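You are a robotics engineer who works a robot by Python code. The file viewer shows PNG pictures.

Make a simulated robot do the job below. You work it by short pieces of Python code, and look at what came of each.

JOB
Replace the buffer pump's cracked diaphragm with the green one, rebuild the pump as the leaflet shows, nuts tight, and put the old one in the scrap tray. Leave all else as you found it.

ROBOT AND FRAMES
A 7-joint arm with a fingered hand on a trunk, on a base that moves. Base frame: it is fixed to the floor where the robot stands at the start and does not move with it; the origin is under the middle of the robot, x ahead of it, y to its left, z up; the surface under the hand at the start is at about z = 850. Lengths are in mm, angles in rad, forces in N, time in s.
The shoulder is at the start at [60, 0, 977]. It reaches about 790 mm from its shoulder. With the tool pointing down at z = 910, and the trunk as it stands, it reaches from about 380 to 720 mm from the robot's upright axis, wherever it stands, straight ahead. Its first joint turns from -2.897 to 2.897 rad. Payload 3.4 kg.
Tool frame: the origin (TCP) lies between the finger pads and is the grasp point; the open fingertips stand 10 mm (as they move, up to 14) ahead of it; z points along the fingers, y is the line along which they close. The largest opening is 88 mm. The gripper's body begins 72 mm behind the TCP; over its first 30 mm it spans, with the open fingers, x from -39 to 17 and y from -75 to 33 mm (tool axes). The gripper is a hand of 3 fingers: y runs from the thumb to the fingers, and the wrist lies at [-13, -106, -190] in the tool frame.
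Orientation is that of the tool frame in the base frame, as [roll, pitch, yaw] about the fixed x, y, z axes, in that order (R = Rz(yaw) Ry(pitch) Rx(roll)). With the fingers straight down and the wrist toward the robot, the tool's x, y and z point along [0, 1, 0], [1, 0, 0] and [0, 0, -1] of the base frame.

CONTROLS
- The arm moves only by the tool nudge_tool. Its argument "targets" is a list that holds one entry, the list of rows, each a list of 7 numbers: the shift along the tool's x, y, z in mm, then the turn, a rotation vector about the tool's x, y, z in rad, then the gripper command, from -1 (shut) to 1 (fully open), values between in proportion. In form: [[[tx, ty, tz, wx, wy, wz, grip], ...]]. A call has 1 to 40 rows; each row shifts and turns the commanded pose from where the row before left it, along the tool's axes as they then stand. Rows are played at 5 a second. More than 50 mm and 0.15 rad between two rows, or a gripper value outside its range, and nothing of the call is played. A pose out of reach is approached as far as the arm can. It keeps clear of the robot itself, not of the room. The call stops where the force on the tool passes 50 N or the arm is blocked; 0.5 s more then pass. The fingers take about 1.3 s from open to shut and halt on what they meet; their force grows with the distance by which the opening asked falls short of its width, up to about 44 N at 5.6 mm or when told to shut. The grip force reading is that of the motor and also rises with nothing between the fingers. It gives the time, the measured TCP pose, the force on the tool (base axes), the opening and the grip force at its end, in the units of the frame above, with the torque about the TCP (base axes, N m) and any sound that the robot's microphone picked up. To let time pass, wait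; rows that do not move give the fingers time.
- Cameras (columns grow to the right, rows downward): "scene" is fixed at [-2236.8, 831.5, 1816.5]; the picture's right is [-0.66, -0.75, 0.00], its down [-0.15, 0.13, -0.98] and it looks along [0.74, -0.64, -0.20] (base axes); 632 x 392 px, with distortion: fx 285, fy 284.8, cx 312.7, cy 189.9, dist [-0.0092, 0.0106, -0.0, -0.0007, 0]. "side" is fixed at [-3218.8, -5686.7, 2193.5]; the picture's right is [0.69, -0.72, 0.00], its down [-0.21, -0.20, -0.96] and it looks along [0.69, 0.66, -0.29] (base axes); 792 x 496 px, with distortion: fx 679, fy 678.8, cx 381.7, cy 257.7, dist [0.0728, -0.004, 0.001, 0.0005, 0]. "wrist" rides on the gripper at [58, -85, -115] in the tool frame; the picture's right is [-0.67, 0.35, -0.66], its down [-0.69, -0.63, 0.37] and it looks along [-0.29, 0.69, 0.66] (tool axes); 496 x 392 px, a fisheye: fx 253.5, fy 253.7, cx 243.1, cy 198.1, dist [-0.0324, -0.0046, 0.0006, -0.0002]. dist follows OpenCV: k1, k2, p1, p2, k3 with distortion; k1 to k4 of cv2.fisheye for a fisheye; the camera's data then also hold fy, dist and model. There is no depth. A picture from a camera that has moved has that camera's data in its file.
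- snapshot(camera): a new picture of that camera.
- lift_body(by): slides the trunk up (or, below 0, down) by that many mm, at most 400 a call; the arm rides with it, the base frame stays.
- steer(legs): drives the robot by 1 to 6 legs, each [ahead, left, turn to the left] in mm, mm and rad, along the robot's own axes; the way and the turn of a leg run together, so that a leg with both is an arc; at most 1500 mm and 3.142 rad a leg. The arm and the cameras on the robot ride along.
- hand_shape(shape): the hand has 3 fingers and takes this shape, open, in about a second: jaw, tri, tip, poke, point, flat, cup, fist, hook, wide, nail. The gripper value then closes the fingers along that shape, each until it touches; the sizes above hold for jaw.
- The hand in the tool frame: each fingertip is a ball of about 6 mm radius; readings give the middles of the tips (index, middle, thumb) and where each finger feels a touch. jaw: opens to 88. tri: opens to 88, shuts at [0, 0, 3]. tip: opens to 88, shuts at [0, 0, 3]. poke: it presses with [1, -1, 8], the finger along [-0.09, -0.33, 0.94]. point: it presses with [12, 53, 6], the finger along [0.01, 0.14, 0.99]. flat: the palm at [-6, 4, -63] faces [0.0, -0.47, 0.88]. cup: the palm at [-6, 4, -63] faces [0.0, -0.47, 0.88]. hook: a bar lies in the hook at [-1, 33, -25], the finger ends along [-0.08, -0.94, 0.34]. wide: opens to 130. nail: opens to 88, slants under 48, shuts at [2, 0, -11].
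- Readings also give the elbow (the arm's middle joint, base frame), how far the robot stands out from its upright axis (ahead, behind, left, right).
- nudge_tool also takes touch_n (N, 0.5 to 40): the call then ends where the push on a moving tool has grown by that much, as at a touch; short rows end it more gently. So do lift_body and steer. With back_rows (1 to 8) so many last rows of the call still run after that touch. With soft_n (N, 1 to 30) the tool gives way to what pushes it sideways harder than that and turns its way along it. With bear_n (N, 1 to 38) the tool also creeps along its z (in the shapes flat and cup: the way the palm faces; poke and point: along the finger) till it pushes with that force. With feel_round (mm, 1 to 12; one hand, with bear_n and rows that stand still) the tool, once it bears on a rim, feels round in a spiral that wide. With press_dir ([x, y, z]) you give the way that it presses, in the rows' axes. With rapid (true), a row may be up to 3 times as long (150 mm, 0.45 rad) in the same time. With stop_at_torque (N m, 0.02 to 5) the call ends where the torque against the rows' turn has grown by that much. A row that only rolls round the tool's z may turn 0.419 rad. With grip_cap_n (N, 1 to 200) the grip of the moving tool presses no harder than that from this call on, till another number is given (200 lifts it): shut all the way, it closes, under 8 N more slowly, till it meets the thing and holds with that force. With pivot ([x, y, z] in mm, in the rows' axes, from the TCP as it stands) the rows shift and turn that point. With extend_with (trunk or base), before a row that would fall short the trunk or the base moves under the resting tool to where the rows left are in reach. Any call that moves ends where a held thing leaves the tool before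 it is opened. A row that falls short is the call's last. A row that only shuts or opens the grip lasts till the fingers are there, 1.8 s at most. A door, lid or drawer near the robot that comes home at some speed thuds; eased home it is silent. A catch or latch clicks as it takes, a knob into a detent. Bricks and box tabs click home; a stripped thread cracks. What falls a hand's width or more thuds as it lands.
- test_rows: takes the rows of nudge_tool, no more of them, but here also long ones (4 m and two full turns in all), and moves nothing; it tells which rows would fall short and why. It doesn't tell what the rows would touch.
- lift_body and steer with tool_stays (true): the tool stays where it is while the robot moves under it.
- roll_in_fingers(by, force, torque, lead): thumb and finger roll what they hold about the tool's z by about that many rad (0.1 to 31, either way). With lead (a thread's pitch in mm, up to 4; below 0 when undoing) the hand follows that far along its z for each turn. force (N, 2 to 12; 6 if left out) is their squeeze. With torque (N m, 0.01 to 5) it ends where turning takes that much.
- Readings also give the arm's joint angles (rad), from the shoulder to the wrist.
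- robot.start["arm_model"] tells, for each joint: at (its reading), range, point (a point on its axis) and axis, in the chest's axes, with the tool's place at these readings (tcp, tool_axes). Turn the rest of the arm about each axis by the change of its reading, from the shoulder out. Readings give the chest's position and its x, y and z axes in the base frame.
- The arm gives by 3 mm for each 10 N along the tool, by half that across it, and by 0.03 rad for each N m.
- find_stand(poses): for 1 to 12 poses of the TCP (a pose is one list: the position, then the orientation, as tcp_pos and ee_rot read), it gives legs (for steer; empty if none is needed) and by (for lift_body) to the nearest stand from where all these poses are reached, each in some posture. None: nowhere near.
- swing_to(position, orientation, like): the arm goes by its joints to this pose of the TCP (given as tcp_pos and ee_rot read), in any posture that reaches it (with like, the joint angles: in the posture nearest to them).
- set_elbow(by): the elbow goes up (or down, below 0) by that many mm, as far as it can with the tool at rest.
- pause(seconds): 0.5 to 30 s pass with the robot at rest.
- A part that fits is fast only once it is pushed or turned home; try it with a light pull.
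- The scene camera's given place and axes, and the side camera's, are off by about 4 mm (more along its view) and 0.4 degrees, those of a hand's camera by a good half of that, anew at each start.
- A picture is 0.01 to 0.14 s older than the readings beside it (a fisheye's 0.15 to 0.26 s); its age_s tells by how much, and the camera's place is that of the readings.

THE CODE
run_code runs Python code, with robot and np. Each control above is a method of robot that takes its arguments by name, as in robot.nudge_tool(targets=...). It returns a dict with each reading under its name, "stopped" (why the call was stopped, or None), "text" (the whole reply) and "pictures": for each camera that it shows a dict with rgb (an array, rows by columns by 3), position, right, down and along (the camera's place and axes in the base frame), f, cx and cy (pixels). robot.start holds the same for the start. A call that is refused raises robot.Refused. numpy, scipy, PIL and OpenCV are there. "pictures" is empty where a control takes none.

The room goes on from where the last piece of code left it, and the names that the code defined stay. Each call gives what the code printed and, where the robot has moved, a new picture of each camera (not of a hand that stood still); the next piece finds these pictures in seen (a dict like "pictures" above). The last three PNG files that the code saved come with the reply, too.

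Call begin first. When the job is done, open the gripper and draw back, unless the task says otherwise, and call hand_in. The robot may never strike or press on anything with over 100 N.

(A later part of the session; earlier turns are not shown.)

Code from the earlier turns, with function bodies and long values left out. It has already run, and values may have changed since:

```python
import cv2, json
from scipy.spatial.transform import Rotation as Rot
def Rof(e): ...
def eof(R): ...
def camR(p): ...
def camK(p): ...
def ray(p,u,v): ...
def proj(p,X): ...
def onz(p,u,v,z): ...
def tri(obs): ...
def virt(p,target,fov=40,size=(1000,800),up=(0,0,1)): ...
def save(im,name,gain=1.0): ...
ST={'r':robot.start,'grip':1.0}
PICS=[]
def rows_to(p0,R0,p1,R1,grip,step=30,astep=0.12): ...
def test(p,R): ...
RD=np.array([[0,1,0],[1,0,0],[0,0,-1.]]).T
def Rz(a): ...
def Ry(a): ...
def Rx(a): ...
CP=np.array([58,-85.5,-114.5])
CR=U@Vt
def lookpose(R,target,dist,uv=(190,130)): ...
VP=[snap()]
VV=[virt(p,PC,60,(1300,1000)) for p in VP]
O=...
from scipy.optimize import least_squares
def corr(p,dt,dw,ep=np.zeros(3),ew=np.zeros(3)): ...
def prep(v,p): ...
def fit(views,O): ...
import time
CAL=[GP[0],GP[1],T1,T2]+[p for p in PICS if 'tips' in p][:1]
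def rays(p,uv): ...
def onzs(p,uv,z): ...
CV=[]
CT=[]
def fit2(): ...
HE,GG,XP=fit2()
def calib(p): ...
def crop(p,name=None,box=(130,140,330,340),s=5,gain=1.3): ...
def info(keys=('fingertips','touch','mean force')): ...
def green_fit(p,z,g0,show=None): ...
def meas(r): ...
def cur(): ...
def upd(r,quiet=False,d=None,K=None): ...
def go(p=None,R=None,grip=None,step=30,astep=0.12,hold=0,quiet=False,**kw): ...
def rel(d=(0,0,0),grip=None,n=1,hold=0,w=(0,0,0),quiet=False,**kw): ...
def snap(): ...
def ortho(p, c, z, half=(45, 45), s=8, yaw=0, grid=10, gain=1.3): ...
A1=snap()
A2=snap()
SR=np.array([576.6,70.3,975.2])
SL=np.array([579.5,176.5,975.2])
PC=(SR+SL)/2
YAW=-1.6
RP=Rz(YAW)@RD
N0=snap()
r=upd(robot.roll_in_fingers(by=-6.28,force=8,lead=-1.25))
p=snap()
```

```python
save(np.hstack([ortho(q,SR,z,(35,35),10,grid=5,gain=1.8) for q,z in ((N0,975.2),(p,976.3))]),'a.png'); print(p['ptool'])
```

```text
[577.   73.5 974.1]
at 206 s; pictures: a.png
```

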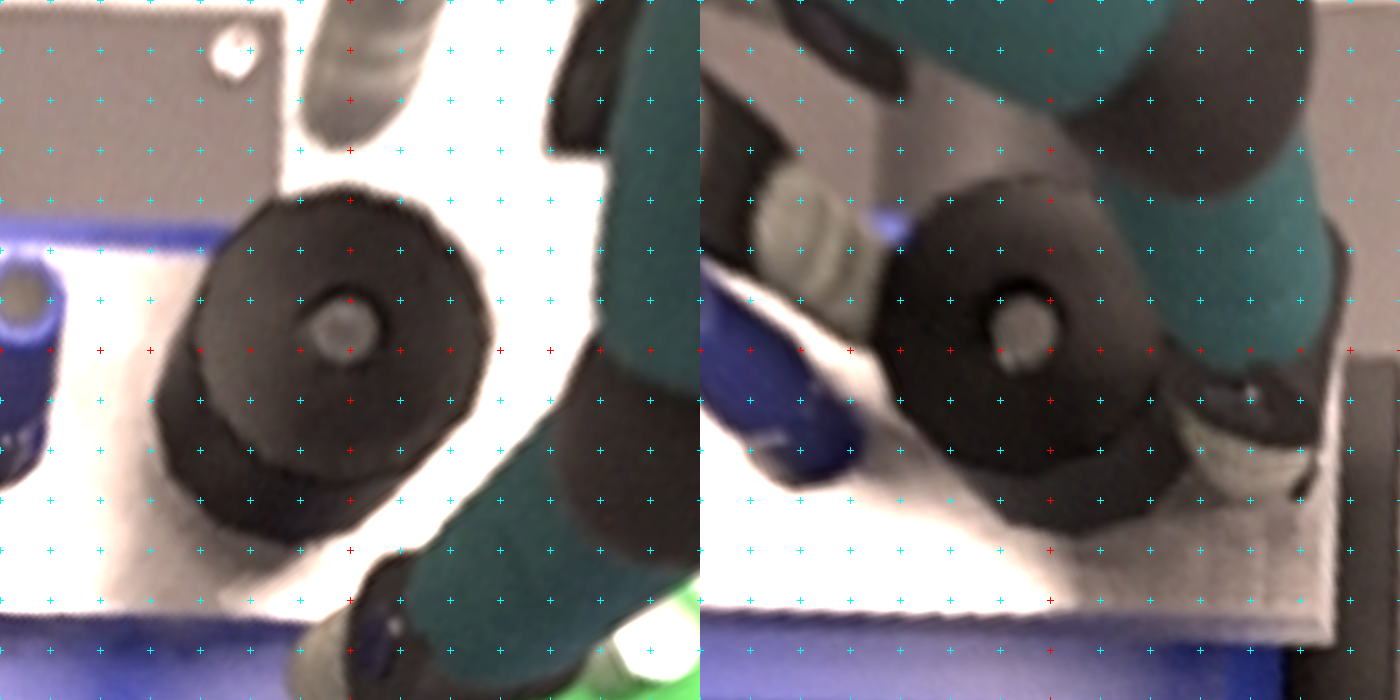

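```python
rel(grip=-0.2,quiet=True)
go([577.5,71.5,974.1],Rz(35)@RD,astep=0.1,quiet=True)
rel(grip=0.1,quiet=True)
go([577.6,70.3,973.3],RP,hold=2); info()
p=snap()
save(np.hstack([virt(q,SR,22,(800,800))['rgb'] for q in (N0,p)]),'a.png',1.9)
```

```text
est [577.3  70.5 973.3] meas [576.7  70.9 973.3] rotdeg [ 0.34 -0.04 -1.65] F [-0.11, -0.3, -0.09] T [0.0, -0.01, 0.02] w 47.2 ff 0.0 
    mean force: [-0.11, -0.3, -0.09]
    fingertips: [[0.4, 29.8, 4.2], [-7.6, -2.6, -40.2], [-0.2, -30.3, 3.5]]
at 210 s; pictures: scene, wrist, side, a.png
```

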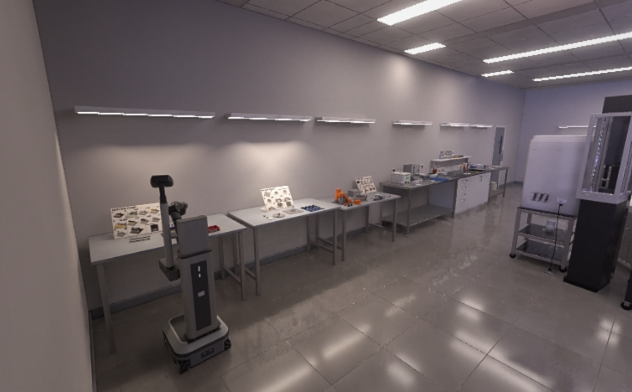

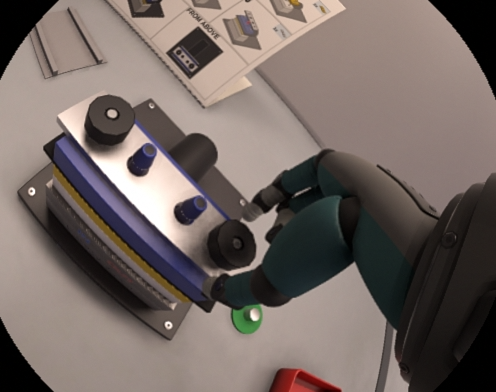

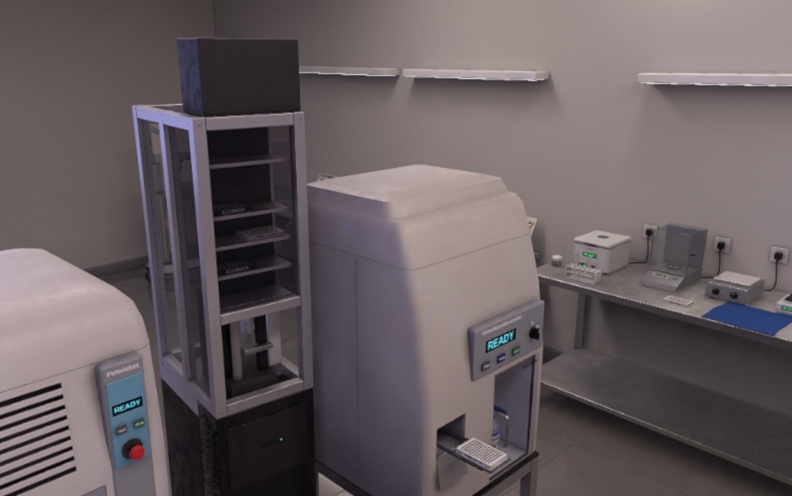

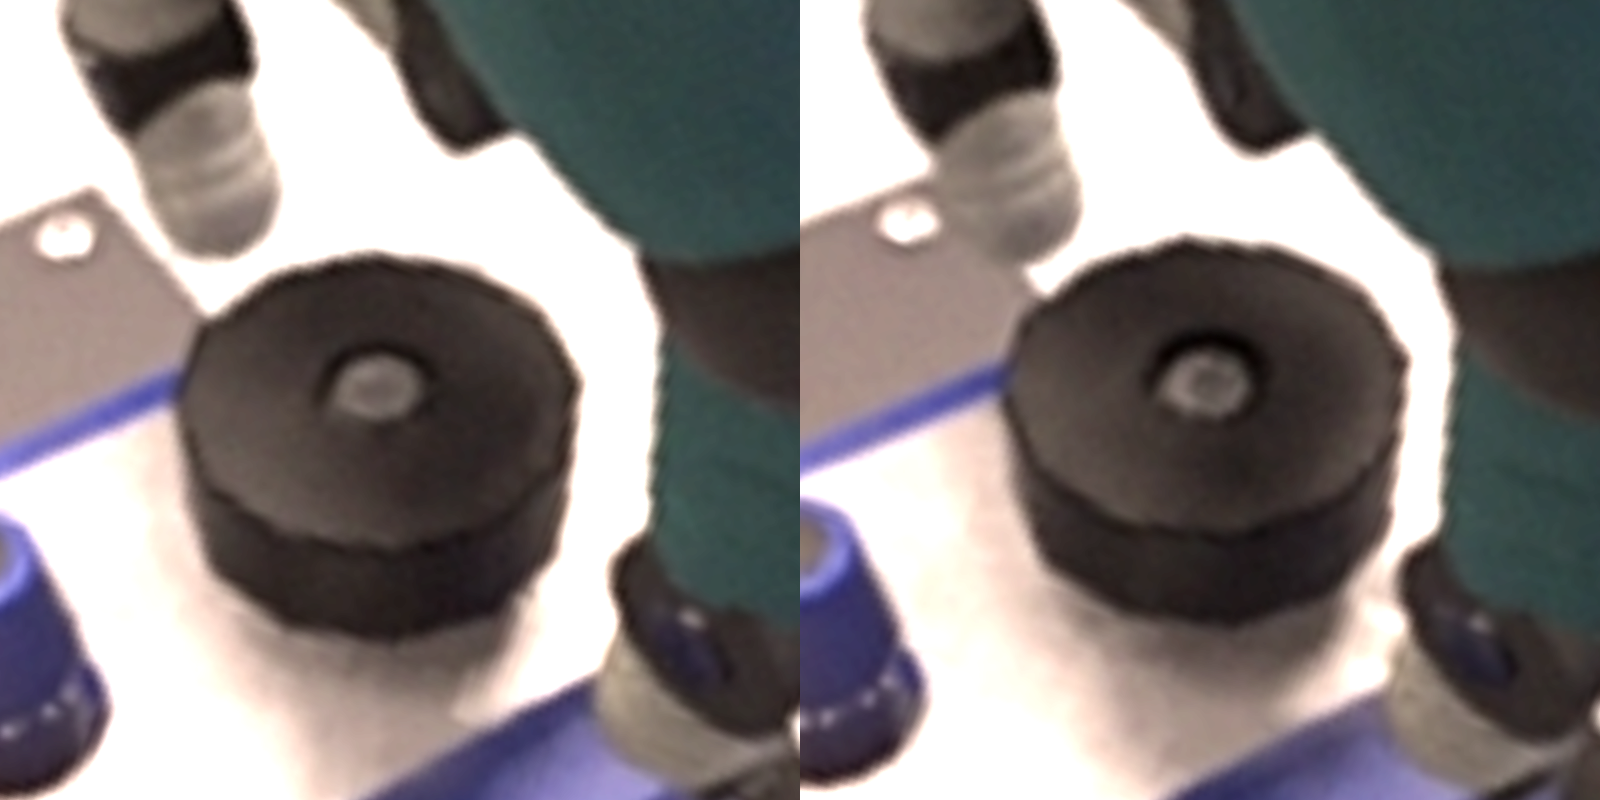

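```python
rel([0.3,-0.8,1.5],hold=1)
t0=time.time()
r=upd(robot.roll_in_fingers(by=-12.6,force=8,lead=-2.0)); info(); print(time.time()-t0)
p=snap(); save(np.hstack([virt(p,SR,30,(700,700))['rgb'],ortho(p,p['ptool'],p['ptool'][2]+2,(35,35),10,grid=5,gain=1)]),'a.png',1.6)
```

```text
est [577.3  69.8 974.7] meas [576.6  70.2 974.6] rotdeg [ 0.29 -0.04 -1.54] F [1.0, 0.0, -0.6] T [-0.03, 0.0, -0.02] w 47.2 ff 0.1 
est [574.9  73.3 978.6] meas [574.9  73.3 978.6] rotdeg [-0.39  0.15 67.91] F [-0.11, -0.25, -0.04] T [-0.02, -0.01, -0.01] w 30.7 ff 0.2 
    mean force: [-0.11, -0.25, -0.04]
    fingertips: [[0.0, 22.2, 4.5], [-7.6, -2.8, -39.8], [-0.8, -23.1, 3.7]]
    fingers rolled: -7.505
    strokes: 7
70.78428649902344
at 279 s; pictures: scene, wrist, side, a.png
```

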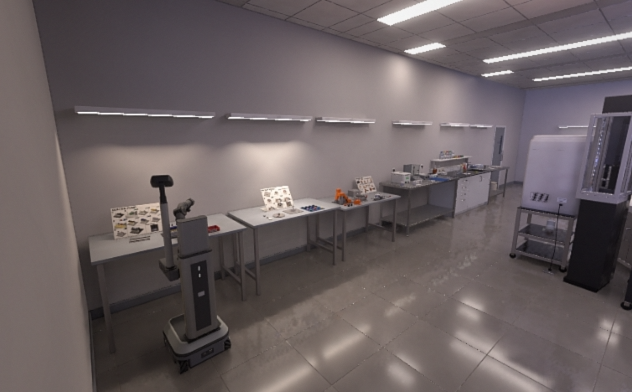

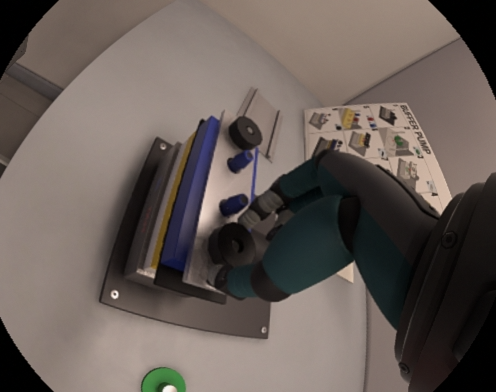

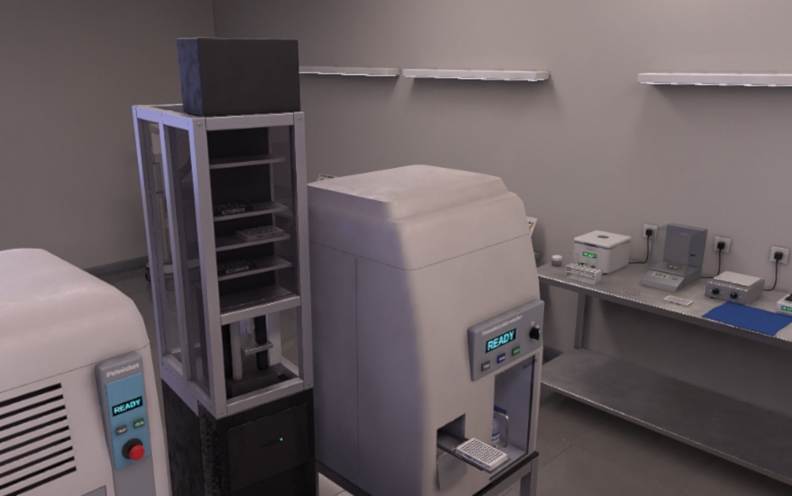

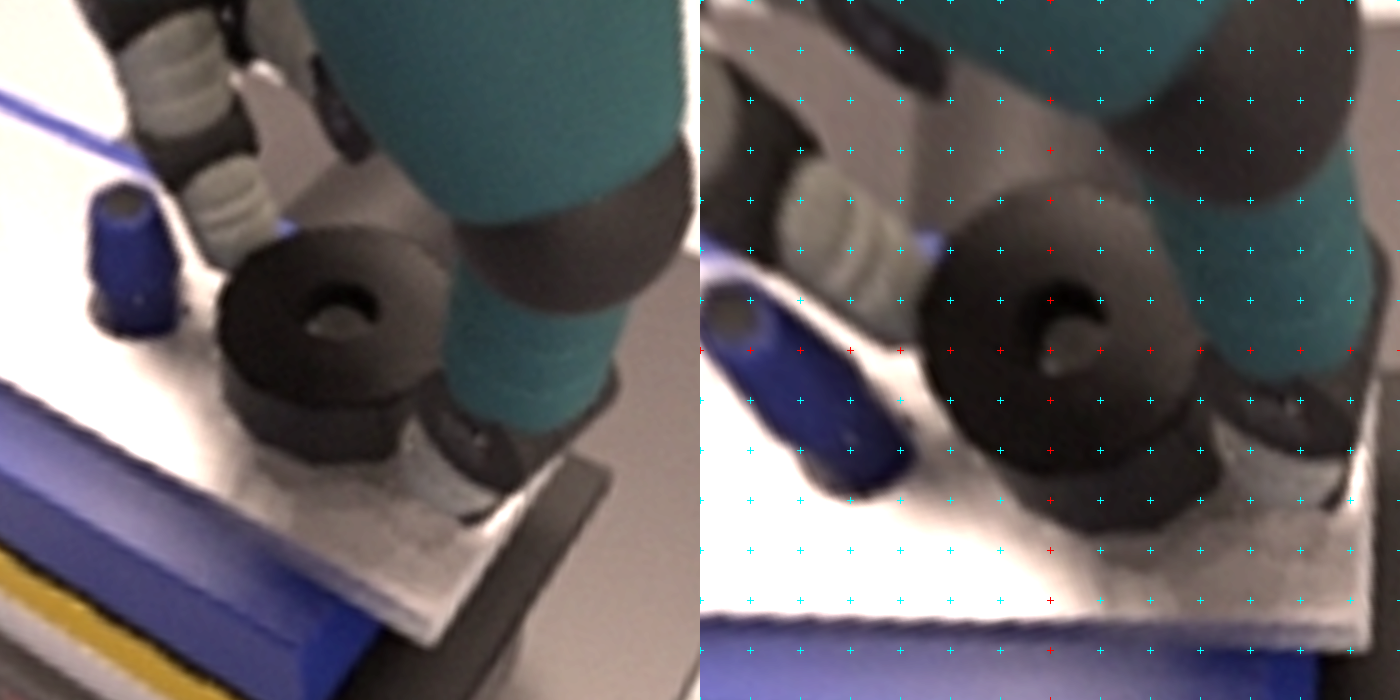

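```python
# regularised screw positions (rectangle, level)
S4=np.array([XP[k] for k in ('scrFL','scrFR','scrBL','scrBR')]); print(S4)
c4=S4.mean(0); 
def rect(x): return np.array([[x[0],x[1],c4[2]]+Rz(x[2])@[a*x[3],b*x[4],0] for a,b in ((-1,1),(-1,-1),(1,1),(1,-1))])
f=least_squares(lambda x:(rect(x)-S4).ravel(),[c4[0],c4[1],-1.5,95,90]); print(f.x); SCR=rect(f.x)
def find_screw(p,S):
    uv=proj(p,S)
    if not(8<uv[0]<488 and 8<uv[1]<384) or np.hypot(uv[0]-243,uv[1]-198)>275: return None
    s=4; im=ortho(p,S,S[2],(12,12),s,grid=0,gain=1).astype(float).mean(2)
    yy,xx=np.mgrid[:im.shape[0],:im.shape[1]]
    tm=(np.hypot(yy[:53,:53]-26,xx[:53,:53]-26)<4.4*s).astype(np.float32); tm=cv2.GaussianBlur(tm,(0,0),2.5)
    cc=cv2.matchTemplate(im.astype(np.float32),tm,cv2.TM_CCOEFF_NORMED); i,j=np.unravel_index(cc.argmax(),cc.shape)
    if cc.max()<0.75 or i in(0,cc.shape[0]-1) or j in(0,cc.shape[1]-1): return None
    di=0.5*(cc[i-1,j]-cc[i+1,j])/(cc[i-1,j]-2*cc[i,j]+cc[i+1,j]); dj=0.5*(cc[i,j-1]-cc[i,j+1])/(cc[i,j-1]-2*cc[i,j]+cc[i,j+1])
    X=S+[(48-(i+di+26))/s,(48-(j+dj+26))/s,0]
    return proj(p,X),cc.max()
def shifted(p,ep,ew):
    q=dict(p); M=Rot.from_rotvec(ew).as_matrix()
    q['ptool']=p['ptool']+ep; q['Rtool']=M@p['Rtool']; q['position']=q['ptool']+M@(p['position']-p['ptool'])
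    q['right'],q['down'],q['along']=(M@camR(p)).T
    return q
def locate(p,extra=(),verbose=True):
    ob=[(S,d[0]) for S in SCR for d in [find_screw(p,S)] if d is not None]+list(extra)
    def res(x):
        q=shifted(p,x[:3],x[3:]); return np.concatenate([x[:3]/1.8,x[3:]/0.003]+[(proj(q,S)-uv)/0.25 for S,uv in ob])
    f=least_squares(res,np.zeros(6)); q=shifted(p,f.x[:3],f.x[3:]); q['n']=len(ob)
    if verbose: print('locate n',len(ob),'tool',q['ptool'].round(2),'shift',f.x[:3].round(2),'rot mrad',(f.x[3:]*1000).round(1),'res',np.abs(f.fun[6:]).max().round(1) if ob else None)
    return q
def blob(p,X,rad=3.2,win=7):
    s=8; im=ortho(p,X,X[2],(win,win),s,grid=0,gain=1).astype(np.float32).mean(2); n=int(rad*s*1.45)
    yy,xx=np.mgrid[:2*n+1,:2*n+1]; tm=cv2.GaussianBlur((np.hypot(yy-n,xx-n)<rad*s).astype(np.float32),(0,0),3)
    cc=cv2.matchTemplate(im,tm,cv2.TM_CCOEFF_NORMED); i,j=np.unravel_index(cc.argmax(),cc.shape)
    return X+[(win*s-(i+n))/s,(win*s-(j+n))/s,0],cc.max()
for q in [A1,A2,N0]+PICS[-4:]:
    q=locate(q); print('    studL',blob(q,SL,win=9),'studR',blob(q,SR,win=9))
```

```text
[[542.156 216.368 854.678]
 [537.245  35.282 855.798]
 [731.151 210.628 855.568]
 [726.883  31.449 856.04 ]]
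[634.359 123.432  -1.454  94.689  90.096]
locate n 4 tool [ 576.81   72.4  1031.38] shift [0.37 0.54 0.78] rot mrad [-0.8 -2.9 -0.4] res 1.5
    studL (array([580.25, 177.5 , 975.2 ]), np.float32(0.98474705)) studR (array([577.1 ,  71.05, 975.2 ]), np.float32(0.98605126))
locate n 4 tool [578.22  73.54 999.6 ] shift [ 0.65  1.71 -0.22] rot mrad [-0.3 -4.2  1.4] res 1.3
    studL (array([580.  , 177.75, 975.2 ]), np.float32(0.9838868)) studR (array([577.1,  71.3, 975.2]), np.float32(0.9875294))
locate n 4 tool [576.96  70.23 972.3 ] shift [-0.42  0.31 -1.02] rot mrad [-1.7 -5.1  1.3] res 1.5
    studL (array([580. , 178. , 975.2]), np.float32(0.97013175)) studR (array([577.35 ,  71.925, 975.2  ]), np.float32(0.91780627))
locate n 4 tool [576.96  70.23 972.3 ] shift [-0.42  0.31 -1.02] rot mrad [-1.7 -5.1  1.3] res 1.5
    studL (array([580. , 178. , 975.2]), np.float32(0.97013175)) studR (array([577.35 ,  71.925, 975.2  ]), np.float32(0.91780627))
locate n 4 tool [575.28  72.77 973.43] shift [-1.72 -0.73 -0.67] rot mrad [ 5.4 -0.3  5.3] res 4.2
    studL (array([579.375, 178.75 , 975.2  ]), np.float32(0.9250003)) studR (array([576.85 ,  72.425, 975.2  ]), np.float32(0.93083084))
locate n 2 tool [577.86  72.87 971.58] shift [ 0.53  2.39 -1.72] rot mrad [-3.6 -0.2 21.1] res 3.0
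    studL (array([580.25 , 177.625, 975.2  ]), np.float32(0.9712381)) studR (array([576.85,  72.55, 975.2 ]), np.float32(0.8790079))
locate n 3 tool [574.31  73.09 977.16] shift [-0.59 -0.21 -1.44] rot mrad [ 1.5  1.8 -0. ] res 0.5
    studL (array([579.875, 178.125, 975.2  ]), np.float32(0.9374309)) studR (array([577.35,  73.05, 975.2 ]), np.float32(0.6784486))
at 279 s; pictures: none, as the robot has not moved
```

```python
def mk(p,pt,Rt,HE_):
    q=dict(p); q['ptool']=pt; q['Rtool']=Rt; q['position']=pt+Rt@(CP+HE_[:3])
    q['right'],q['down'],q['along']=(Rt@Rot.from_rotvec(HE_[3:6]).as_matrix()@CR).T
    return q
def fromraw(p):
    Rc=camR(p)@CR.T; U,_,Vt=np.linalg.svd(Rc+p['R']); R=U@Vt
    return mk(p,0.5*(p['tcp']+p['position']-R@CP),R,HE)
BV=[fromraw(p) for p in VP]+[A1,A2,N0]+PICS[-3:]
FE={'s0':SCR[0],'s1':SCR[1],'s2':SCR[2],'s3':SCR[3],'L':np.array([580,177.7,975.2]),'R':np.array([577.2,71.6,975.2]),'pL':XP['portL'],'pR':XP['portR']}
OB=[]
for i,q in enumerate(BV):
    got=[]
    for k,X in FE.items():
        if k[0]=='s':
            d=find_screw(q,X)
            if d is not None and d[1]>0.85: OB.append((i,k,d[0])); got.append(k)
        elif k in 'LR':
            Y,c=blob(q,X,win=9)
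            if c>0.9 and not(k=='R' and i>=7): OB.append((i,k,proj(q,Y))); got.append(k)
    print(i,got)
GVs=[fromraw(p) for p in CAL]
GTs=[proj(p,onzs(v,c,854)) for p,v,c in zip(CAL,CV,CT)]
keys=['s0','s1','s2','s3','L','R']; n=len(BV); m=len(GVs)
def res(x):
    he=x[:6]; X=dict(zip(keys,x[6:24].reshape(6,3))); G=x[24:28]; E=x[28:].reshape(-1,6)
    qs=[mk(v,v['ptool']+e[:3],Rot.from_rotvec(e[3:]).as_matrix()@v['Rtool'],he) for v,e in zip(BV+GVs,E)]
    r=[he[:3]/2.5,he[3:]/0.006,(E[:,:3]/0.8).ravel(),(E[:,3:]/0.002).ravel(),[(G[2]-853.5)/0.7,(X['L'][2]-X['R'][2])/0.1]+[(X['s0'][2]-X[k][2])/0.1 for k in keys[1:4]]]
    r.append((X['s0']-X['s1']-X['s2']+X['s3'])/0.1)
    r+= [(proj(qs[i],X[k])-uv)/0.2 for i,k,uv in OB]
    for q,c in zip(qs[n:],GTs): r.append((np.linalg.norm(onzs(q,c,G[2])[:,:2]-G[:2],axis=1)-G[3])/0.5)
    return np.concatenate(r)
s=least_squares(res,np.r_[HE,np.concatenate([FE[k] for k in keys]),GG,np.zeros(6*(n+m))],x_scale='jac',loss='soft_l1',f_scale=2)
print(s.x[:3],s.x[3:6]*1000,2*s.cost,len(s.fun)-len(s.x)); print(s.x[6:24].reshape(6,3),s.x[24:28]); E=s.x[28:].reshape(-1,6); print(E[:n]*[1,1,1,1000,1000,1000])
```

```text
0 ['s0', 's1', 's2', 's3', 'L', 'R']
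1 ['s0', 's1', 's2', 's3', 'L', 'R']
2 ['s0', 's1', 's2', 's3', 'L', 'R']
3 ['s0', 's1', 's2']
4 ['s0', 's1', 's2', 's3', 'L', 'R']
5 ['s0', 's1', 's2', 's3', 'L', 'R']
6 ['s0', 's1', 's2', 's3', 'L', 'R']
7 ['s0', 's1', 's3', 'L']
8 ['s0', 's1', 'L']
9 ['s0', 's1', 's3', 'L']
[ 0.03  -0.358  1.413] [ 1.844  0.727 -4.062] 221.32111141761135 456
[[543.093 215.171 857.669]
 [537.121  36.946 857.696]
 [730.758 209.28  857.629]
 [724.817  31.112 857.648]
 [579.868 177.341 975.888]
 [576.359  72.159 975.896]] [ 597.249 -423.647  853.253   24.139]
[[ 0.149 -3.256  0.104  2.281 -1.125 -2.453]
 [ 0.176  0.197  0.681  0.521 -0.002 -1.542]
 [ 0.35   0.031  0.558  0.897  0.329 -1.028]
 [-0.526 -0.125 -0.098 -1.765  0.021  4.669]
 [ 0.007  0.303  0.837 -2.112 -0.535 -1.77 ]
 [ 0.551  1.204  0.18  -0.884 -1.385 -0.15 ]
 [-0.702 -0.709 -0.249  0.578 -2.52  -0.158]
 [-0.502 -0.282 -0.452  0.956  0.821  0.57 ]
 [ 0.266  1.501 -0.511 -0.678 -1.003 25.644]
 [ 0.167 -0.095 -1.109  0.43   0.128 -1.015]]
at 279 s; pictures: none, as the robot has not moved
```

```python
HE=s.x[:6].copy(); XX=s.x[6:24].reshape(6,3).copy(); SCR=XX[:4]; SL=XX[4]; SR=XX[5]; PC=(SL+SR)/2; YAW=-1.91; RP=Rz(YAW)@RD
def snap(wait=True):
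    if wait:
        r=robot.pause(seconds=0.5)
    r=robot.snapshot(camera='wrist'); w=r['pictures']['wrist']
    if 'tcp_pos' in r and r['tcp_pos']!=ST['r']['tcp_pos']: upd(r,True,np.zeros(3))
    q=mk(w,*cur(),HE); PICS.append(q); return q
def yawnow(): return Rot.from_matrix(ST['R']@RD.T).as_rotvec(degrees=True)[2]
def gval(w): return w/44.-1
def turn(deg,dz=0,grip=None,step=0.3,hold=0,quiet=True,**kw):
    a=np.radians(deg); n=int(np.ceil(abs(a)/step))
    if grip is not None: ST['grip']=grip
    if dz==0: rows=[[0,0,0,0,0,float(-a/n),float(ST['grip'])]]*n
    else:
        n=int(np.ceil(abs(a)/0.14)); rows=[[0,0,float(-dz/n),0,0,float(-a/n),float(ST['grip'])]]*n
    r=robot.nudge_tool(targets=[rows+[[0,0,0,0,0,0,float(ST['grip'])]]*hold],**kw)
    if 'out of reach' in r['text']: print('OUT OF REACH')
    return upd(r,quiet,np.array([0,0,dz]))
ST['grip']=gval(38)
rel(grip=gval(38),quiet=True)
go([SR[0],SR[1],977.5],Rz(50)@RD,astep=0.1)
rel(grip=gval(42),quiet=True)
turn(-100,hold=1,quiet=False)
go([SR[0],SR[1],977.5],Rz(-50)@RD,hold=1); info(('joints allow',))
p=snap(); locate(p); save(np.hstack([virt(p,SR,30,(700,700))['rgb'],ortho(p,p['ptool'],979.5,(35,35),10,grid=5,gain=1)]),'a.png',1.6)
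```

```text
est [576.7  71.9 977.4] meas [577.4  71.2 977. ] rotdeg [ 0.36 -0.07 50.2 ] F [-0.8, 0.2, 0.7] T [0.01, 0.02, -0.02] w 36.2 ff 0.0 
OUT OF REACH
est [577.1  72.9 976.4] meas [577.1  72.9 976.4] rotdeg [ -0.09  -0.06 -44.34] F [-0.2, 0.4, 0.5] T [0.0, -0.01, 0.01] w 40.8 ff 0.0 
OUT OF REACH
est [577.3  72.7 976.1] meas [577.3  72.7 976.1] rotdeg [ -0.09  -0.06 -44.34] F [0.0, -0.6, 1.1] T [0.05, 0.01, 0.02] w 40.8 ff 0.1 
    out of reach, approached as far as the arm can: row 1 (row 1: joint 7 at its end (1 is at the shoulder); short by 2.0 mm and 0.087 rad)
    joints allow a turn about the tool's z of: [0.0, -2.269]
locate n 4 tool [579.2   72.53 975.35] shift [ 1.9  -0.17 -0.75] rot mrad [-0.5 -0.3 -0.3] res 1.0
at 285 s; pictures: scene, wrist, side, a.png
```

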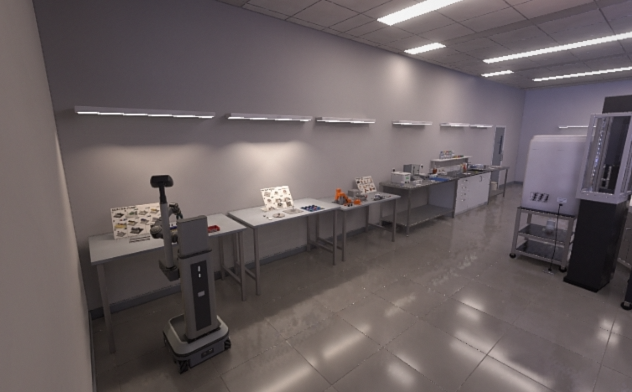

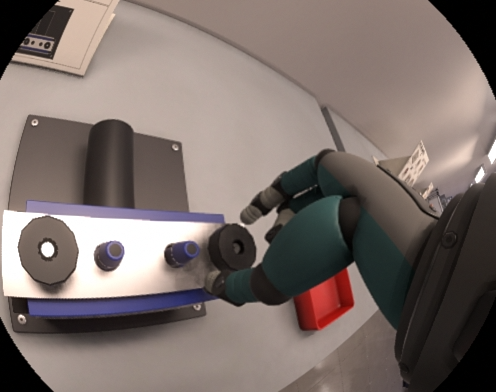

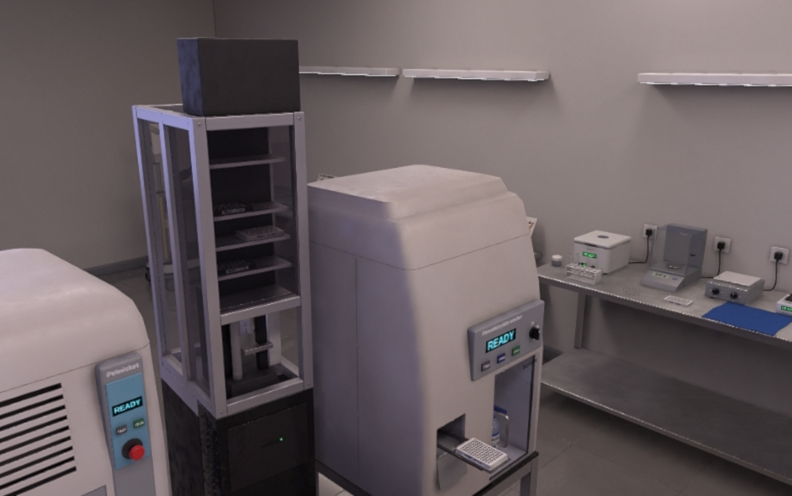

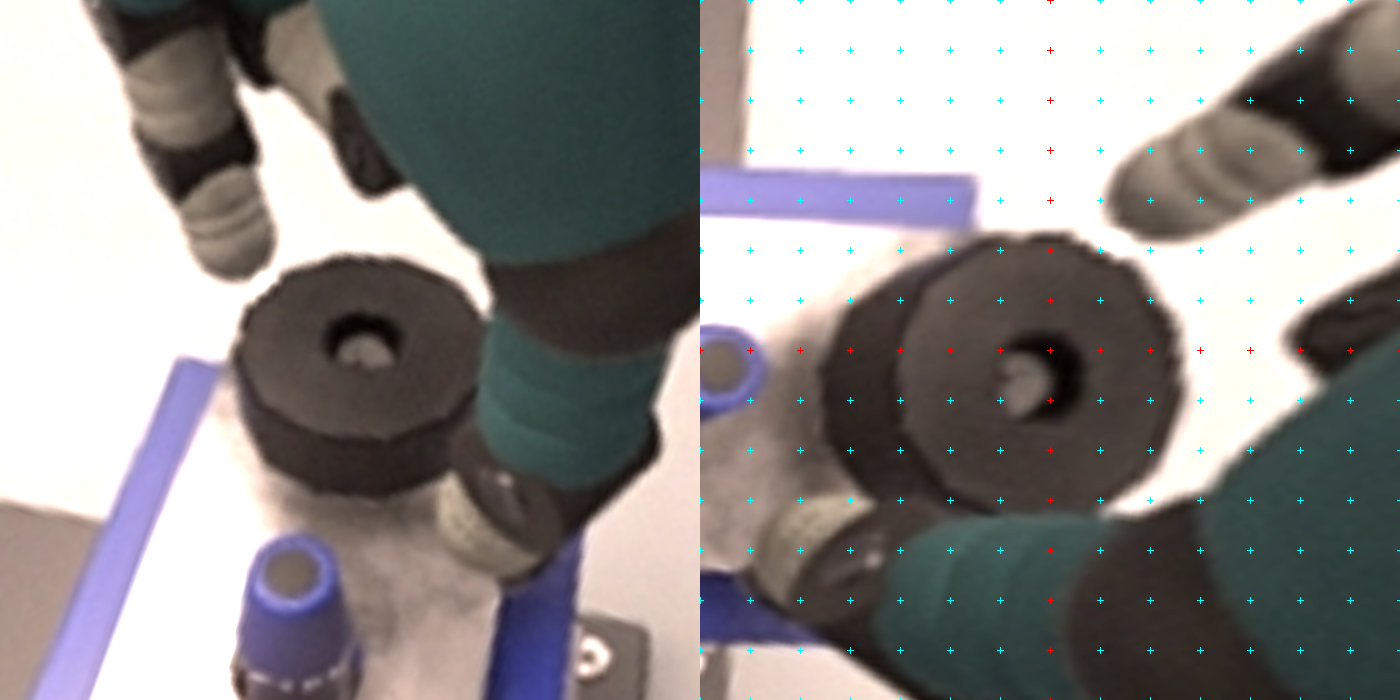

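```python
def servo(target,R,tol=0.45,it=3,**kw):
    for i in range(it):
        q=locate(snap()); 
        if q['n']<2: print('no fix'); return q
        e=np.array(target)-q['ptool']; w=Rot.from_matrix(R@q['Rtool'].T).as_rotvec()
        if np.abs(e).max()<tol and np.abs(w).max()<0.009: break
        if np.abs(w).max()<0.009: w=w*0
        rel(e,w=w,hold=1,quiet=True,**kw)
    else: q=locate(snap())
    return q
go([SR[0]-1,SR[1],977.5],Rz(-35)@RD,hold=1); info(('joint',))
q=servo([SR[0],SR[1],977.5],Rz(-35)@RD)
for i in range(3):
    turn(30,quiet=False); locate(snap()); info(('joint angles',))
```

```text
est [575.1  72.  977.6] meas [574.5  71.6 977.9] rotdeg [ -0.19  -0.04 -35.34] F [0.2, -0.3, -1.5] T [0.02, 0.0, -0.01] w 40.8 ff 0.0 
    joint angles: [-0.764, 1.447, -2.054, 1.677, -1.545, -1.421, 2.808]
    joints allow a turn about the tool's z of: [0.0, -2.094]
locate n 4 tool [576.53  71.46 977.37] shift [ 1.43 -0.53 -0.25] rot mrad [-1.1 -0.2 -2.2] res 0.8
locate n 4 tool [576.45  72.33 977.22] shift [ 1.41  0.05 -0.67] rot mrad [-1.9 -0.3 -2.3] res 0.8
est [575.2  72.  978.2] meas [575.6  71.3 979. ] rotdeg [-0.01 -0.26 -5.2 ] F [-0.8, -0.2, 0.2] T [0.0, -0.02, -0.01] w 40.8 ff 0.0 
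locate n 4 tool [575.61  73.33 977.54] shift [ 0.4   1.35 -0.68] rot mrad [-0.5  0.   0.3] res 0.5
    joint angles: [-0.698, 1.295, -1.946, 1.686, -1.368, -1.518, 2.215]
est [575.3  71.7 978.6] meas [575.6  70.9 979.4] rotdeg [ 0.07 -0.32 24.88] F [0.6, 0.5, -0.5] T [0.04, -0.05, 0.01] w 40.8 ff 0.2 
locate n 4 tool [575.06  72.53 978.28] shift [-0.27  0.88 -0.29] rot mrad [ 1.3 -0.5 -4.2] res 0.6
    joint angles: [-0.52, 1.182, -1.805, 1.525, -1.299, -1.733, 1.747]
est [575.3  71.5 978.5] meas [575.1  71.3 978.3] rotdeg [ 0.04  0.06 54.79] F [-0.5, 0.0, 0.4] T [0.05, 0.01, 0.03] w 40.8 ff 0.1 
locate n 3 tool [574.12  71.76 978.29] shift [-1.14  0.21 -0.2 ] rot mrad [ 0.6 -0.4 -1.2] res 0.4
    joint angles: [-0.274, 0.984, -1.45, 1.201, -1.52, -1.841, 1.391]
at 292 s; pictures: scene, wrist, side
```

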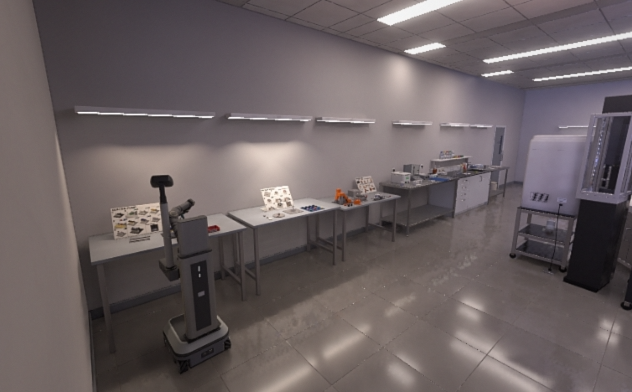

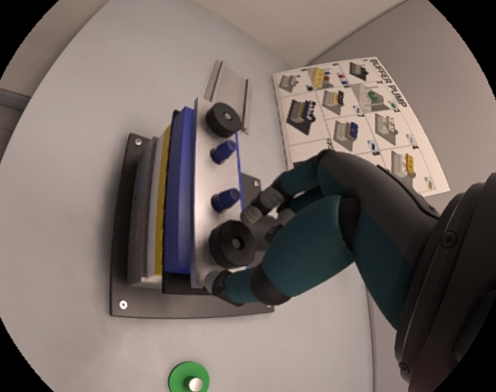

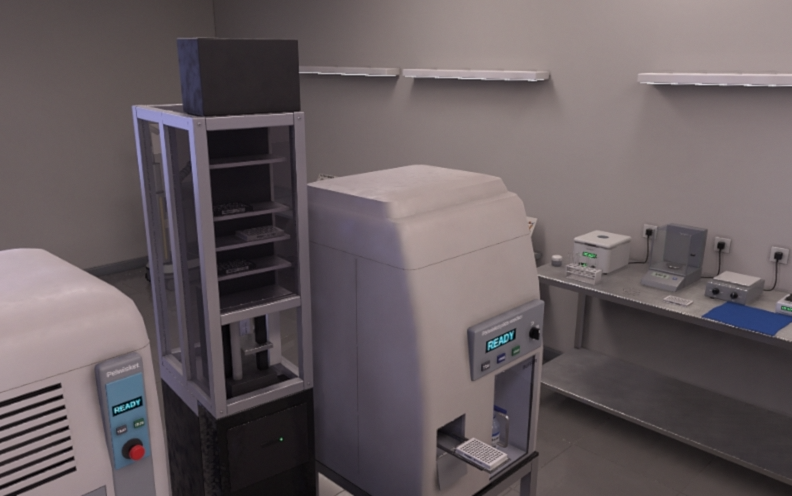

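```python
print(ST['r']['elbow'])
NEWV=PICS[-6:]
rel([0,0,70],n=5)
go([560,72,1060],RP)
r=upd(robot.swing_to(position=[560,72,1060],orientation=[float(a) for a in eof(RP)],like=[0.2,0.3,0,1.3,0,0.9,-0.4])); info(('joint','elbow'))
```

```text
[314.8, 205.6, 1117.7]
est [ 575.    71.7 1048.6] meas [ 574.7   71.8 1048.6] rotdeg [ 0.14  0.11 54.67] F [-0.4, -0.5, 0.3] T [-0.01, -0.01, 0.02] w 40.8 ff 0.0 
est [ 559.6   72.6 1060.2] meas [ 558.7   74.  1060.6] rotdeg [-0.12 -0.2  -2.05] F [-1.0, -0.2, 0.4] T [0.0, 0.02, -0.02] w 40.8 ff 0.1 
est [ 559.7   72.2 1060.4] meas [ 559.7   72.2 1060.4] rotdeg [-0.12 -0.09 -2.05] F [0.8, -0.1, 0.2] T [0.0, 0.0, 0.01] w 40.9 ff 0.1 
    joint angles: [0.349, 0.112, 0.044, 1.51, 0.201, 0.899, -0.346]
    elbow: [155.4, 155.1, 1229.3]
at 300 s; pictures: scene, wrist, side
```

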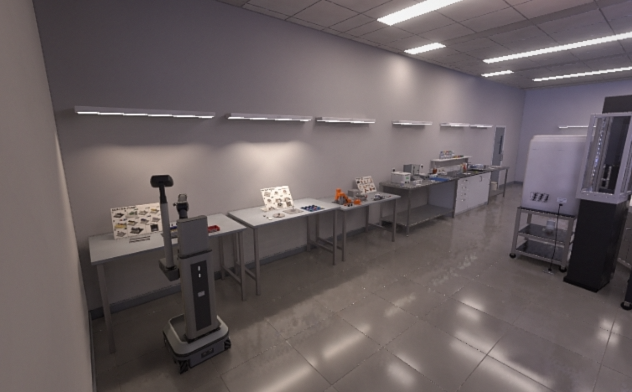

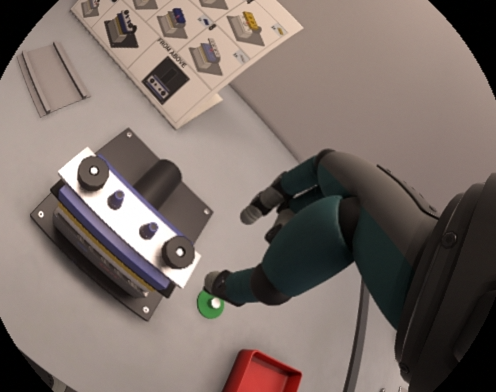

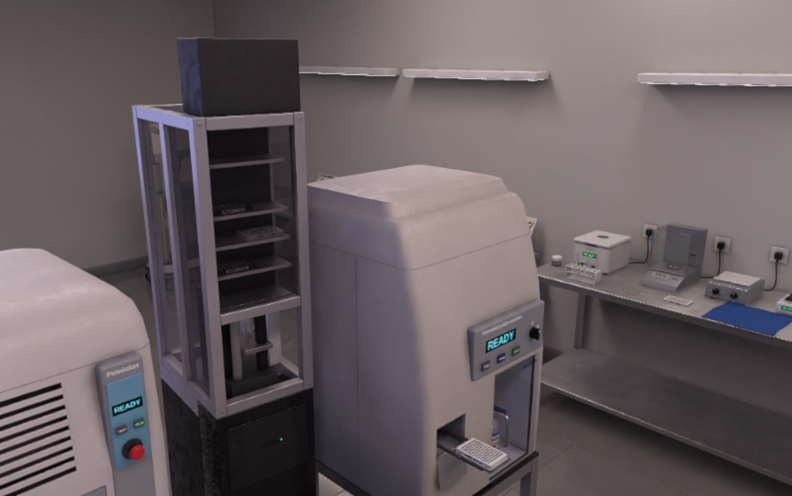

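```python
CV2=[]
for pos,R in [([577,72,1010],Rz(-50)@RD),([577,72,1010],Rz(-25)@RD),([577,72,1010],RD),([577,72,1010],Rz(25)@RD),([577,72,1010],Rz(50)@RD),
              ([520,72,1020],Ry(-20)@RD),([600,60,1020],Ry(15)@RD),([570,100,1020],Rx(-20)@RD),([570,40,1020],Rx(20)@RD),([540,130,1010],Rz(-40)@RD),([560,40,1090],RD)]:
    go(pos,R,hold=1,quiet=True); CV2.append(snap())
def BA(BV,useG=True):
    FE=dict(zip(keys,XX)); OB=[]
    for i,q in enumerate(BV):
        for k,X in FE.items():
            if k[0]=='s':
                d=find_screw(q,X)
                if d is not None and d[1]>0.85: OB.append((i,k,d[0]))
            elif k=='L' or q.get('useR'):
                Y,c=blob(q,X,win=9)
                if c>0.92: OB.append((i,k,proj(q,Y)))
    n=len(BV); G_=GVs if useG else []
    def res(x):
        he=x[:6]; X=dict(zip(keys,x[6:24].reshape(6,3))); G=x[24:28]; E=x[28:].reshape(-1,6)
        qs=[mk(v,v['ptool']+e[:3],Rot.from_rotvec(e[3:]).as_matrix()@v['Rtool'],he) for v,e in zip(BV+G_,E)]
        r=[he[:3]/2.5,he[3:]/0.006,(E[:,:3]/0.7).ravel(),(E[:,3:]/0.0015).ravel(),[(G[2]-853.5)/0.7,(X['L'][2]-X['R'][2])/0.1]+[(X['s0'][2]-X[k][2])/0.1 for k in keys[1:4]],(G-GG)/10]
        r.append((X['s0']-X['s1']-X['s2']+X['s3'])/0.1)
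        r+= [(proj(qs[i],X[k])-uv)/0.2 for i,k,uv in OB]
        for q,c in zip(qs[n:],GTs): r.append((np.linalg.norm(onzs(q,c,G[2])[:,:2]-G[:2],axis=1)-G[3])/0.7)
        return np.concatenate(r)
    s=least_squares(res,np.r_[HE,XX.ravel(),GG,np.zeros(6*(n+len(G_)))],x_scale='jac',loss='soft_l1',f_scale=2)
    print(s.x[:3],s.x[3:6]*1000,2*s.cost,len(s.fun)-len(s.x),len(OB)); print(s.x[6:24].reshape(6,3),s.x[24:28]); E=s.x[28:].reshape(-1,6); print((E[:n]*[1,1,1,1000,1000,1000]).round(1))
    return s
for q in (A1,A2,N0): q['useR']=True
s1=BA([A1,A2,N0]+CV2+NEWV,False)
```

```text
[1.479 0.611 2.347] [-0.755 -1.149 -2.754] 63.985592775776425 174 92
[[543.483 214.316 860.435]
 [537.691  38.446 860.46 ]
 [728.975 208.465 860.395]
 [723.236  32.73  860.427]
 [579.557 177.445 977.008]
 [576.149  73.331 977.01 ]] [ 597.309 -423.964  853.498   24.226]
[[-0.5 -0.1  0.6 -2.3 -0.4 -0.6]
 [ 0.1  0.7  0.4 -0.7 -1.   0.5]
 [-0.8 -0.9  0.1 -1.1 -1.3  0.7]
 [ 0.1  0.5  0.   1.1  0.4  0.2]
 [-0.   0.1 -0.4  0.4 -0.4  0.2]
 [-0.5 -0.   0.2  0.7  0.4 -1.6]
 [-0.   0.1 -0.8  0.4 -0.1 -0.7]
 [ 0.4 -0.5 -0.7  0.   0.1 -0.3]
 [ 0.   0.1 -1.  -0.8 -0.2  0.9]
 [-0.1 -0.1  0.2 -0.5 -0.1 -0.1]
 [ 0.4  0.2  0.5  0.1 -0.   0.2]
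 [ 0.1  0.5  0.6 -0.2 -0.6  1.2]
 [-0.4 -0.9  0.1  0.3  1.8  1.4]
 [ 0.   0.4  0.5  0.7 -0.2 -0.3]
 [ 0.4 -0.3 -0.   1.1 -0.   0.7]
 [ 0.2 -0.8  0.2  0.6 -0.1 -0.5]
 [ 0.2 -0.3 -0.3  0.1 -0.7 -0.7]
 [ 0.   0.7 -0.3  0.1  0.7  1.2]
 [ 0.3  0.3  0.1  0.7  0.4 -2.8]
 [ 0.1  0.1 -0.1  0.  -0.2 -0.2]]
at 323 s; pictures: scene, wrist, side
```

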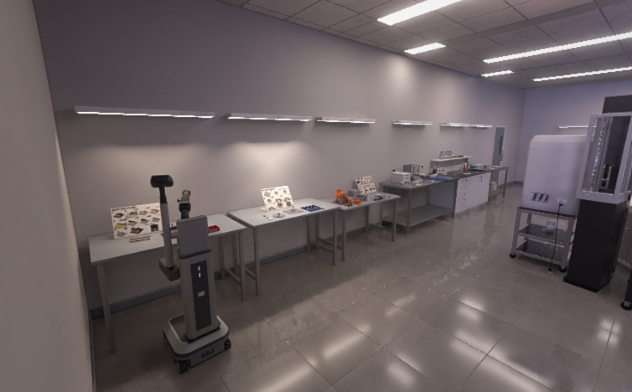

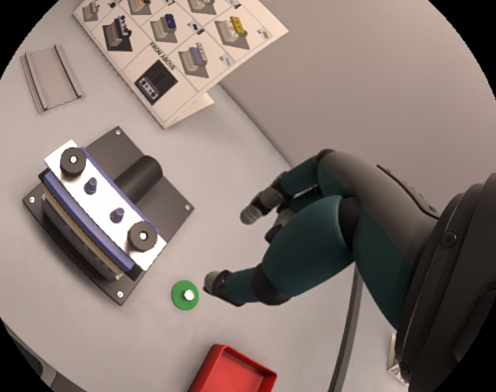

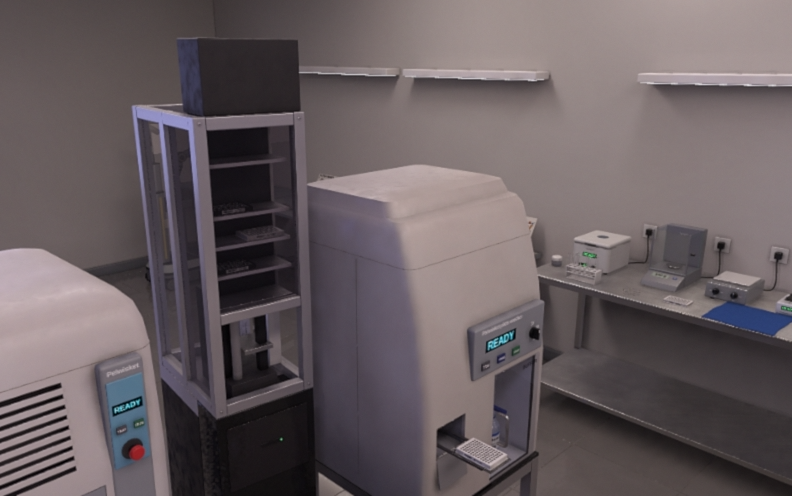

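```python
HE=s1.x[:6].copy(); XX=s1.x[6:24].reshape(6,3).copy(); SCR=XX[:4]; SL=XX[4]; SR=XX[5]; PC=(SL+SR)/2; YAW=-1.87; RP=Rz(YAW)@RD
def topump(X): return Rz(YAW).T@(np.array(X)-[PC[0],PC[1],0])
def frompump(a,b,z): return Rz(YAW)@np.array([a,b,z],float)+[PC[0],PC[1],0]
VQ=[locate(fromraw(p)) for p in VP]
for k,o in O.items():
    if k=='hub': continue
    ob=[(VQ[i],*proj(VP[i],VV[i]['position']+100*ray(VV[i],*uv))) for i,uv in o.items()]
    X,e=tri(ob); print(k,topump(X).round(1),np.abs(e).max().round(1))
def locate(p,extra=(),verbose=True):
    ob=[(S,d[0]) for S in SCR for d in [find_screw(p,S)] if d is not None and d[1]>0.83]+list(extra)
    def res(x):
        q=shifted(p,x[:3],x[3:]); return np.concatenate([x[:3]/1.0,x[3:]/0.0015]+[(proj(q,S)-uv)/0.2 for S,uv in ob])
    f=least_squares(res,np.zeros(6)); q=shifted(p,f.x[:3],f.x[3:]); q['n']=len(ob)
    if verbose: print('locate n',len(ob),'tool',q['ptool'].round(2),'shift',f.x[:3].round(2),'rot mrad',(f.x[3:]*1000).round(1),'res',np.abs(f.fun[6:]).max().round(1) if ob else None)
    return q
go([SR[0],SR[1],1000],Rz(-45)@RD,grip=gval(42))
go([SR[0],SR[1],978.5],Rz(-45)@RD,step=5,hold=1,touch_n=3)
q=servo([SR[0],SR[1],978.5],Rz(-45)@RD); info(('joint',))
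save(np.hstack([virt(q,SR,30,(700,700))['rgb'],ortho(q,q['ptool'],980.5,(35,35),10,grid=5,gain=1)]),'a.png',1.6)
```

```text
locate n 4 tool [ 599.86  196.07 1050.35] shift [-0.7  -4.98 -0.94] rot mrad [ 0.6 -1.4 -1.1] res 1.0
locate n 4 tool [ 548.94   63.11 1010.11] shift [ 0.11 -0.17  0.39] rot mrad [ 0.4 -0.2 -0.7] res 0.1
locate n 4 tool [ 603.62   56.9  1009.83] shift [0.82 0.01 0.47] rot mrad [-0.3  0.4 -0.1] res 0.9
locate n 3 tool [473.91 108.53 959.76] shift [ 0.05 -1.01  0.23] rot mrad [-2.  -0.5  5.4] res 0.6
studL [  0.1  52.1 976.7] 0.4
studR [  0.1 -51.7 976.8] 0.6
portL [ -0.1  20.2 979.9] 0.5
portR [ -0.1 -19.8 979.8] 0.6
scrFL [-37.7  87.3 861.5] 0.1
scrFR [-37.5 -88.  861. ] 0.2
scrBL [147.9  88.  861. ] 0.1
scrBR [147.5 -87.3 862. ] 0.3
clFL [-19.9  77.8 961. ] 0.9
clFR [-20.3 -78.1 962.4] 0.3
clBL [ 20.4  78.2 961. ] 0.3
blFL [-28.1  65.9 955.1] 0.9
blFR [-29.  -66.  955.4] 0.6
gaFL [-27.7  79.7 934.7] 0.9
gaFR [-28.1 -79.3 937.8] 0.9
yeFLb [-28.9  65.1 916.8] 0.9
yeFRb [-27.7 -66.3 916. ] 0.8
whFLb [-29.7  64.5 902.3] 1.1
boFL [-32.1  69.1 900.7] 0.7
boFR [-32.4 -69.  900.3] 0.3
est [ 576.8   72.9 1000.7] meas [ 577.3   72.6 1001.3] rotdeg [  0.05  -0.19 -45.08] F [0.5, -0.1, 0.4] T [0.01, -0.03, 0.01] w 40.9 ff 0.1 
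est [576.2  74.  978.4] meas [576.3  75.5 978. ] rotdeg [  0.05  -0.19 -45.08] F [-0.3, -0.5, 0.8] T [0.03, 0.05, 0.0] w 40.9 ff 0.2 
locate n 4 tool [576.39  75.3  977.96] shift [ 0.2   1.32 -0.39] rot mrad [ 0.8 -0.4  1.6] res 0.8
locate n 4 tool [576.22  73.42 977.72] shift [ 0.14  0.97 -0.93] rot mrad [ 0.6 -0.3  1.5] res 0.7
locate n 4 tool [576.54  73.53 979.09] shift [ 0.32  0.94 -0.3 ] rot mrad [0.5 0.1 1.7] res 1.0
locate n 4 tool [575.45  73.28 978.01] shift [-0.34  0.62 -0.88] rot mrad [ 0.5 -0.1  1.2] res 0.6
    joint angles: [0.276, 0.222, 0.204, 1.641, -0.604, 0.85, 1.005]
    joints allow a turn about the tool's z of: [1.396, -2.269]
at 330 s; pictures: scene, wrist, side, a.png
```

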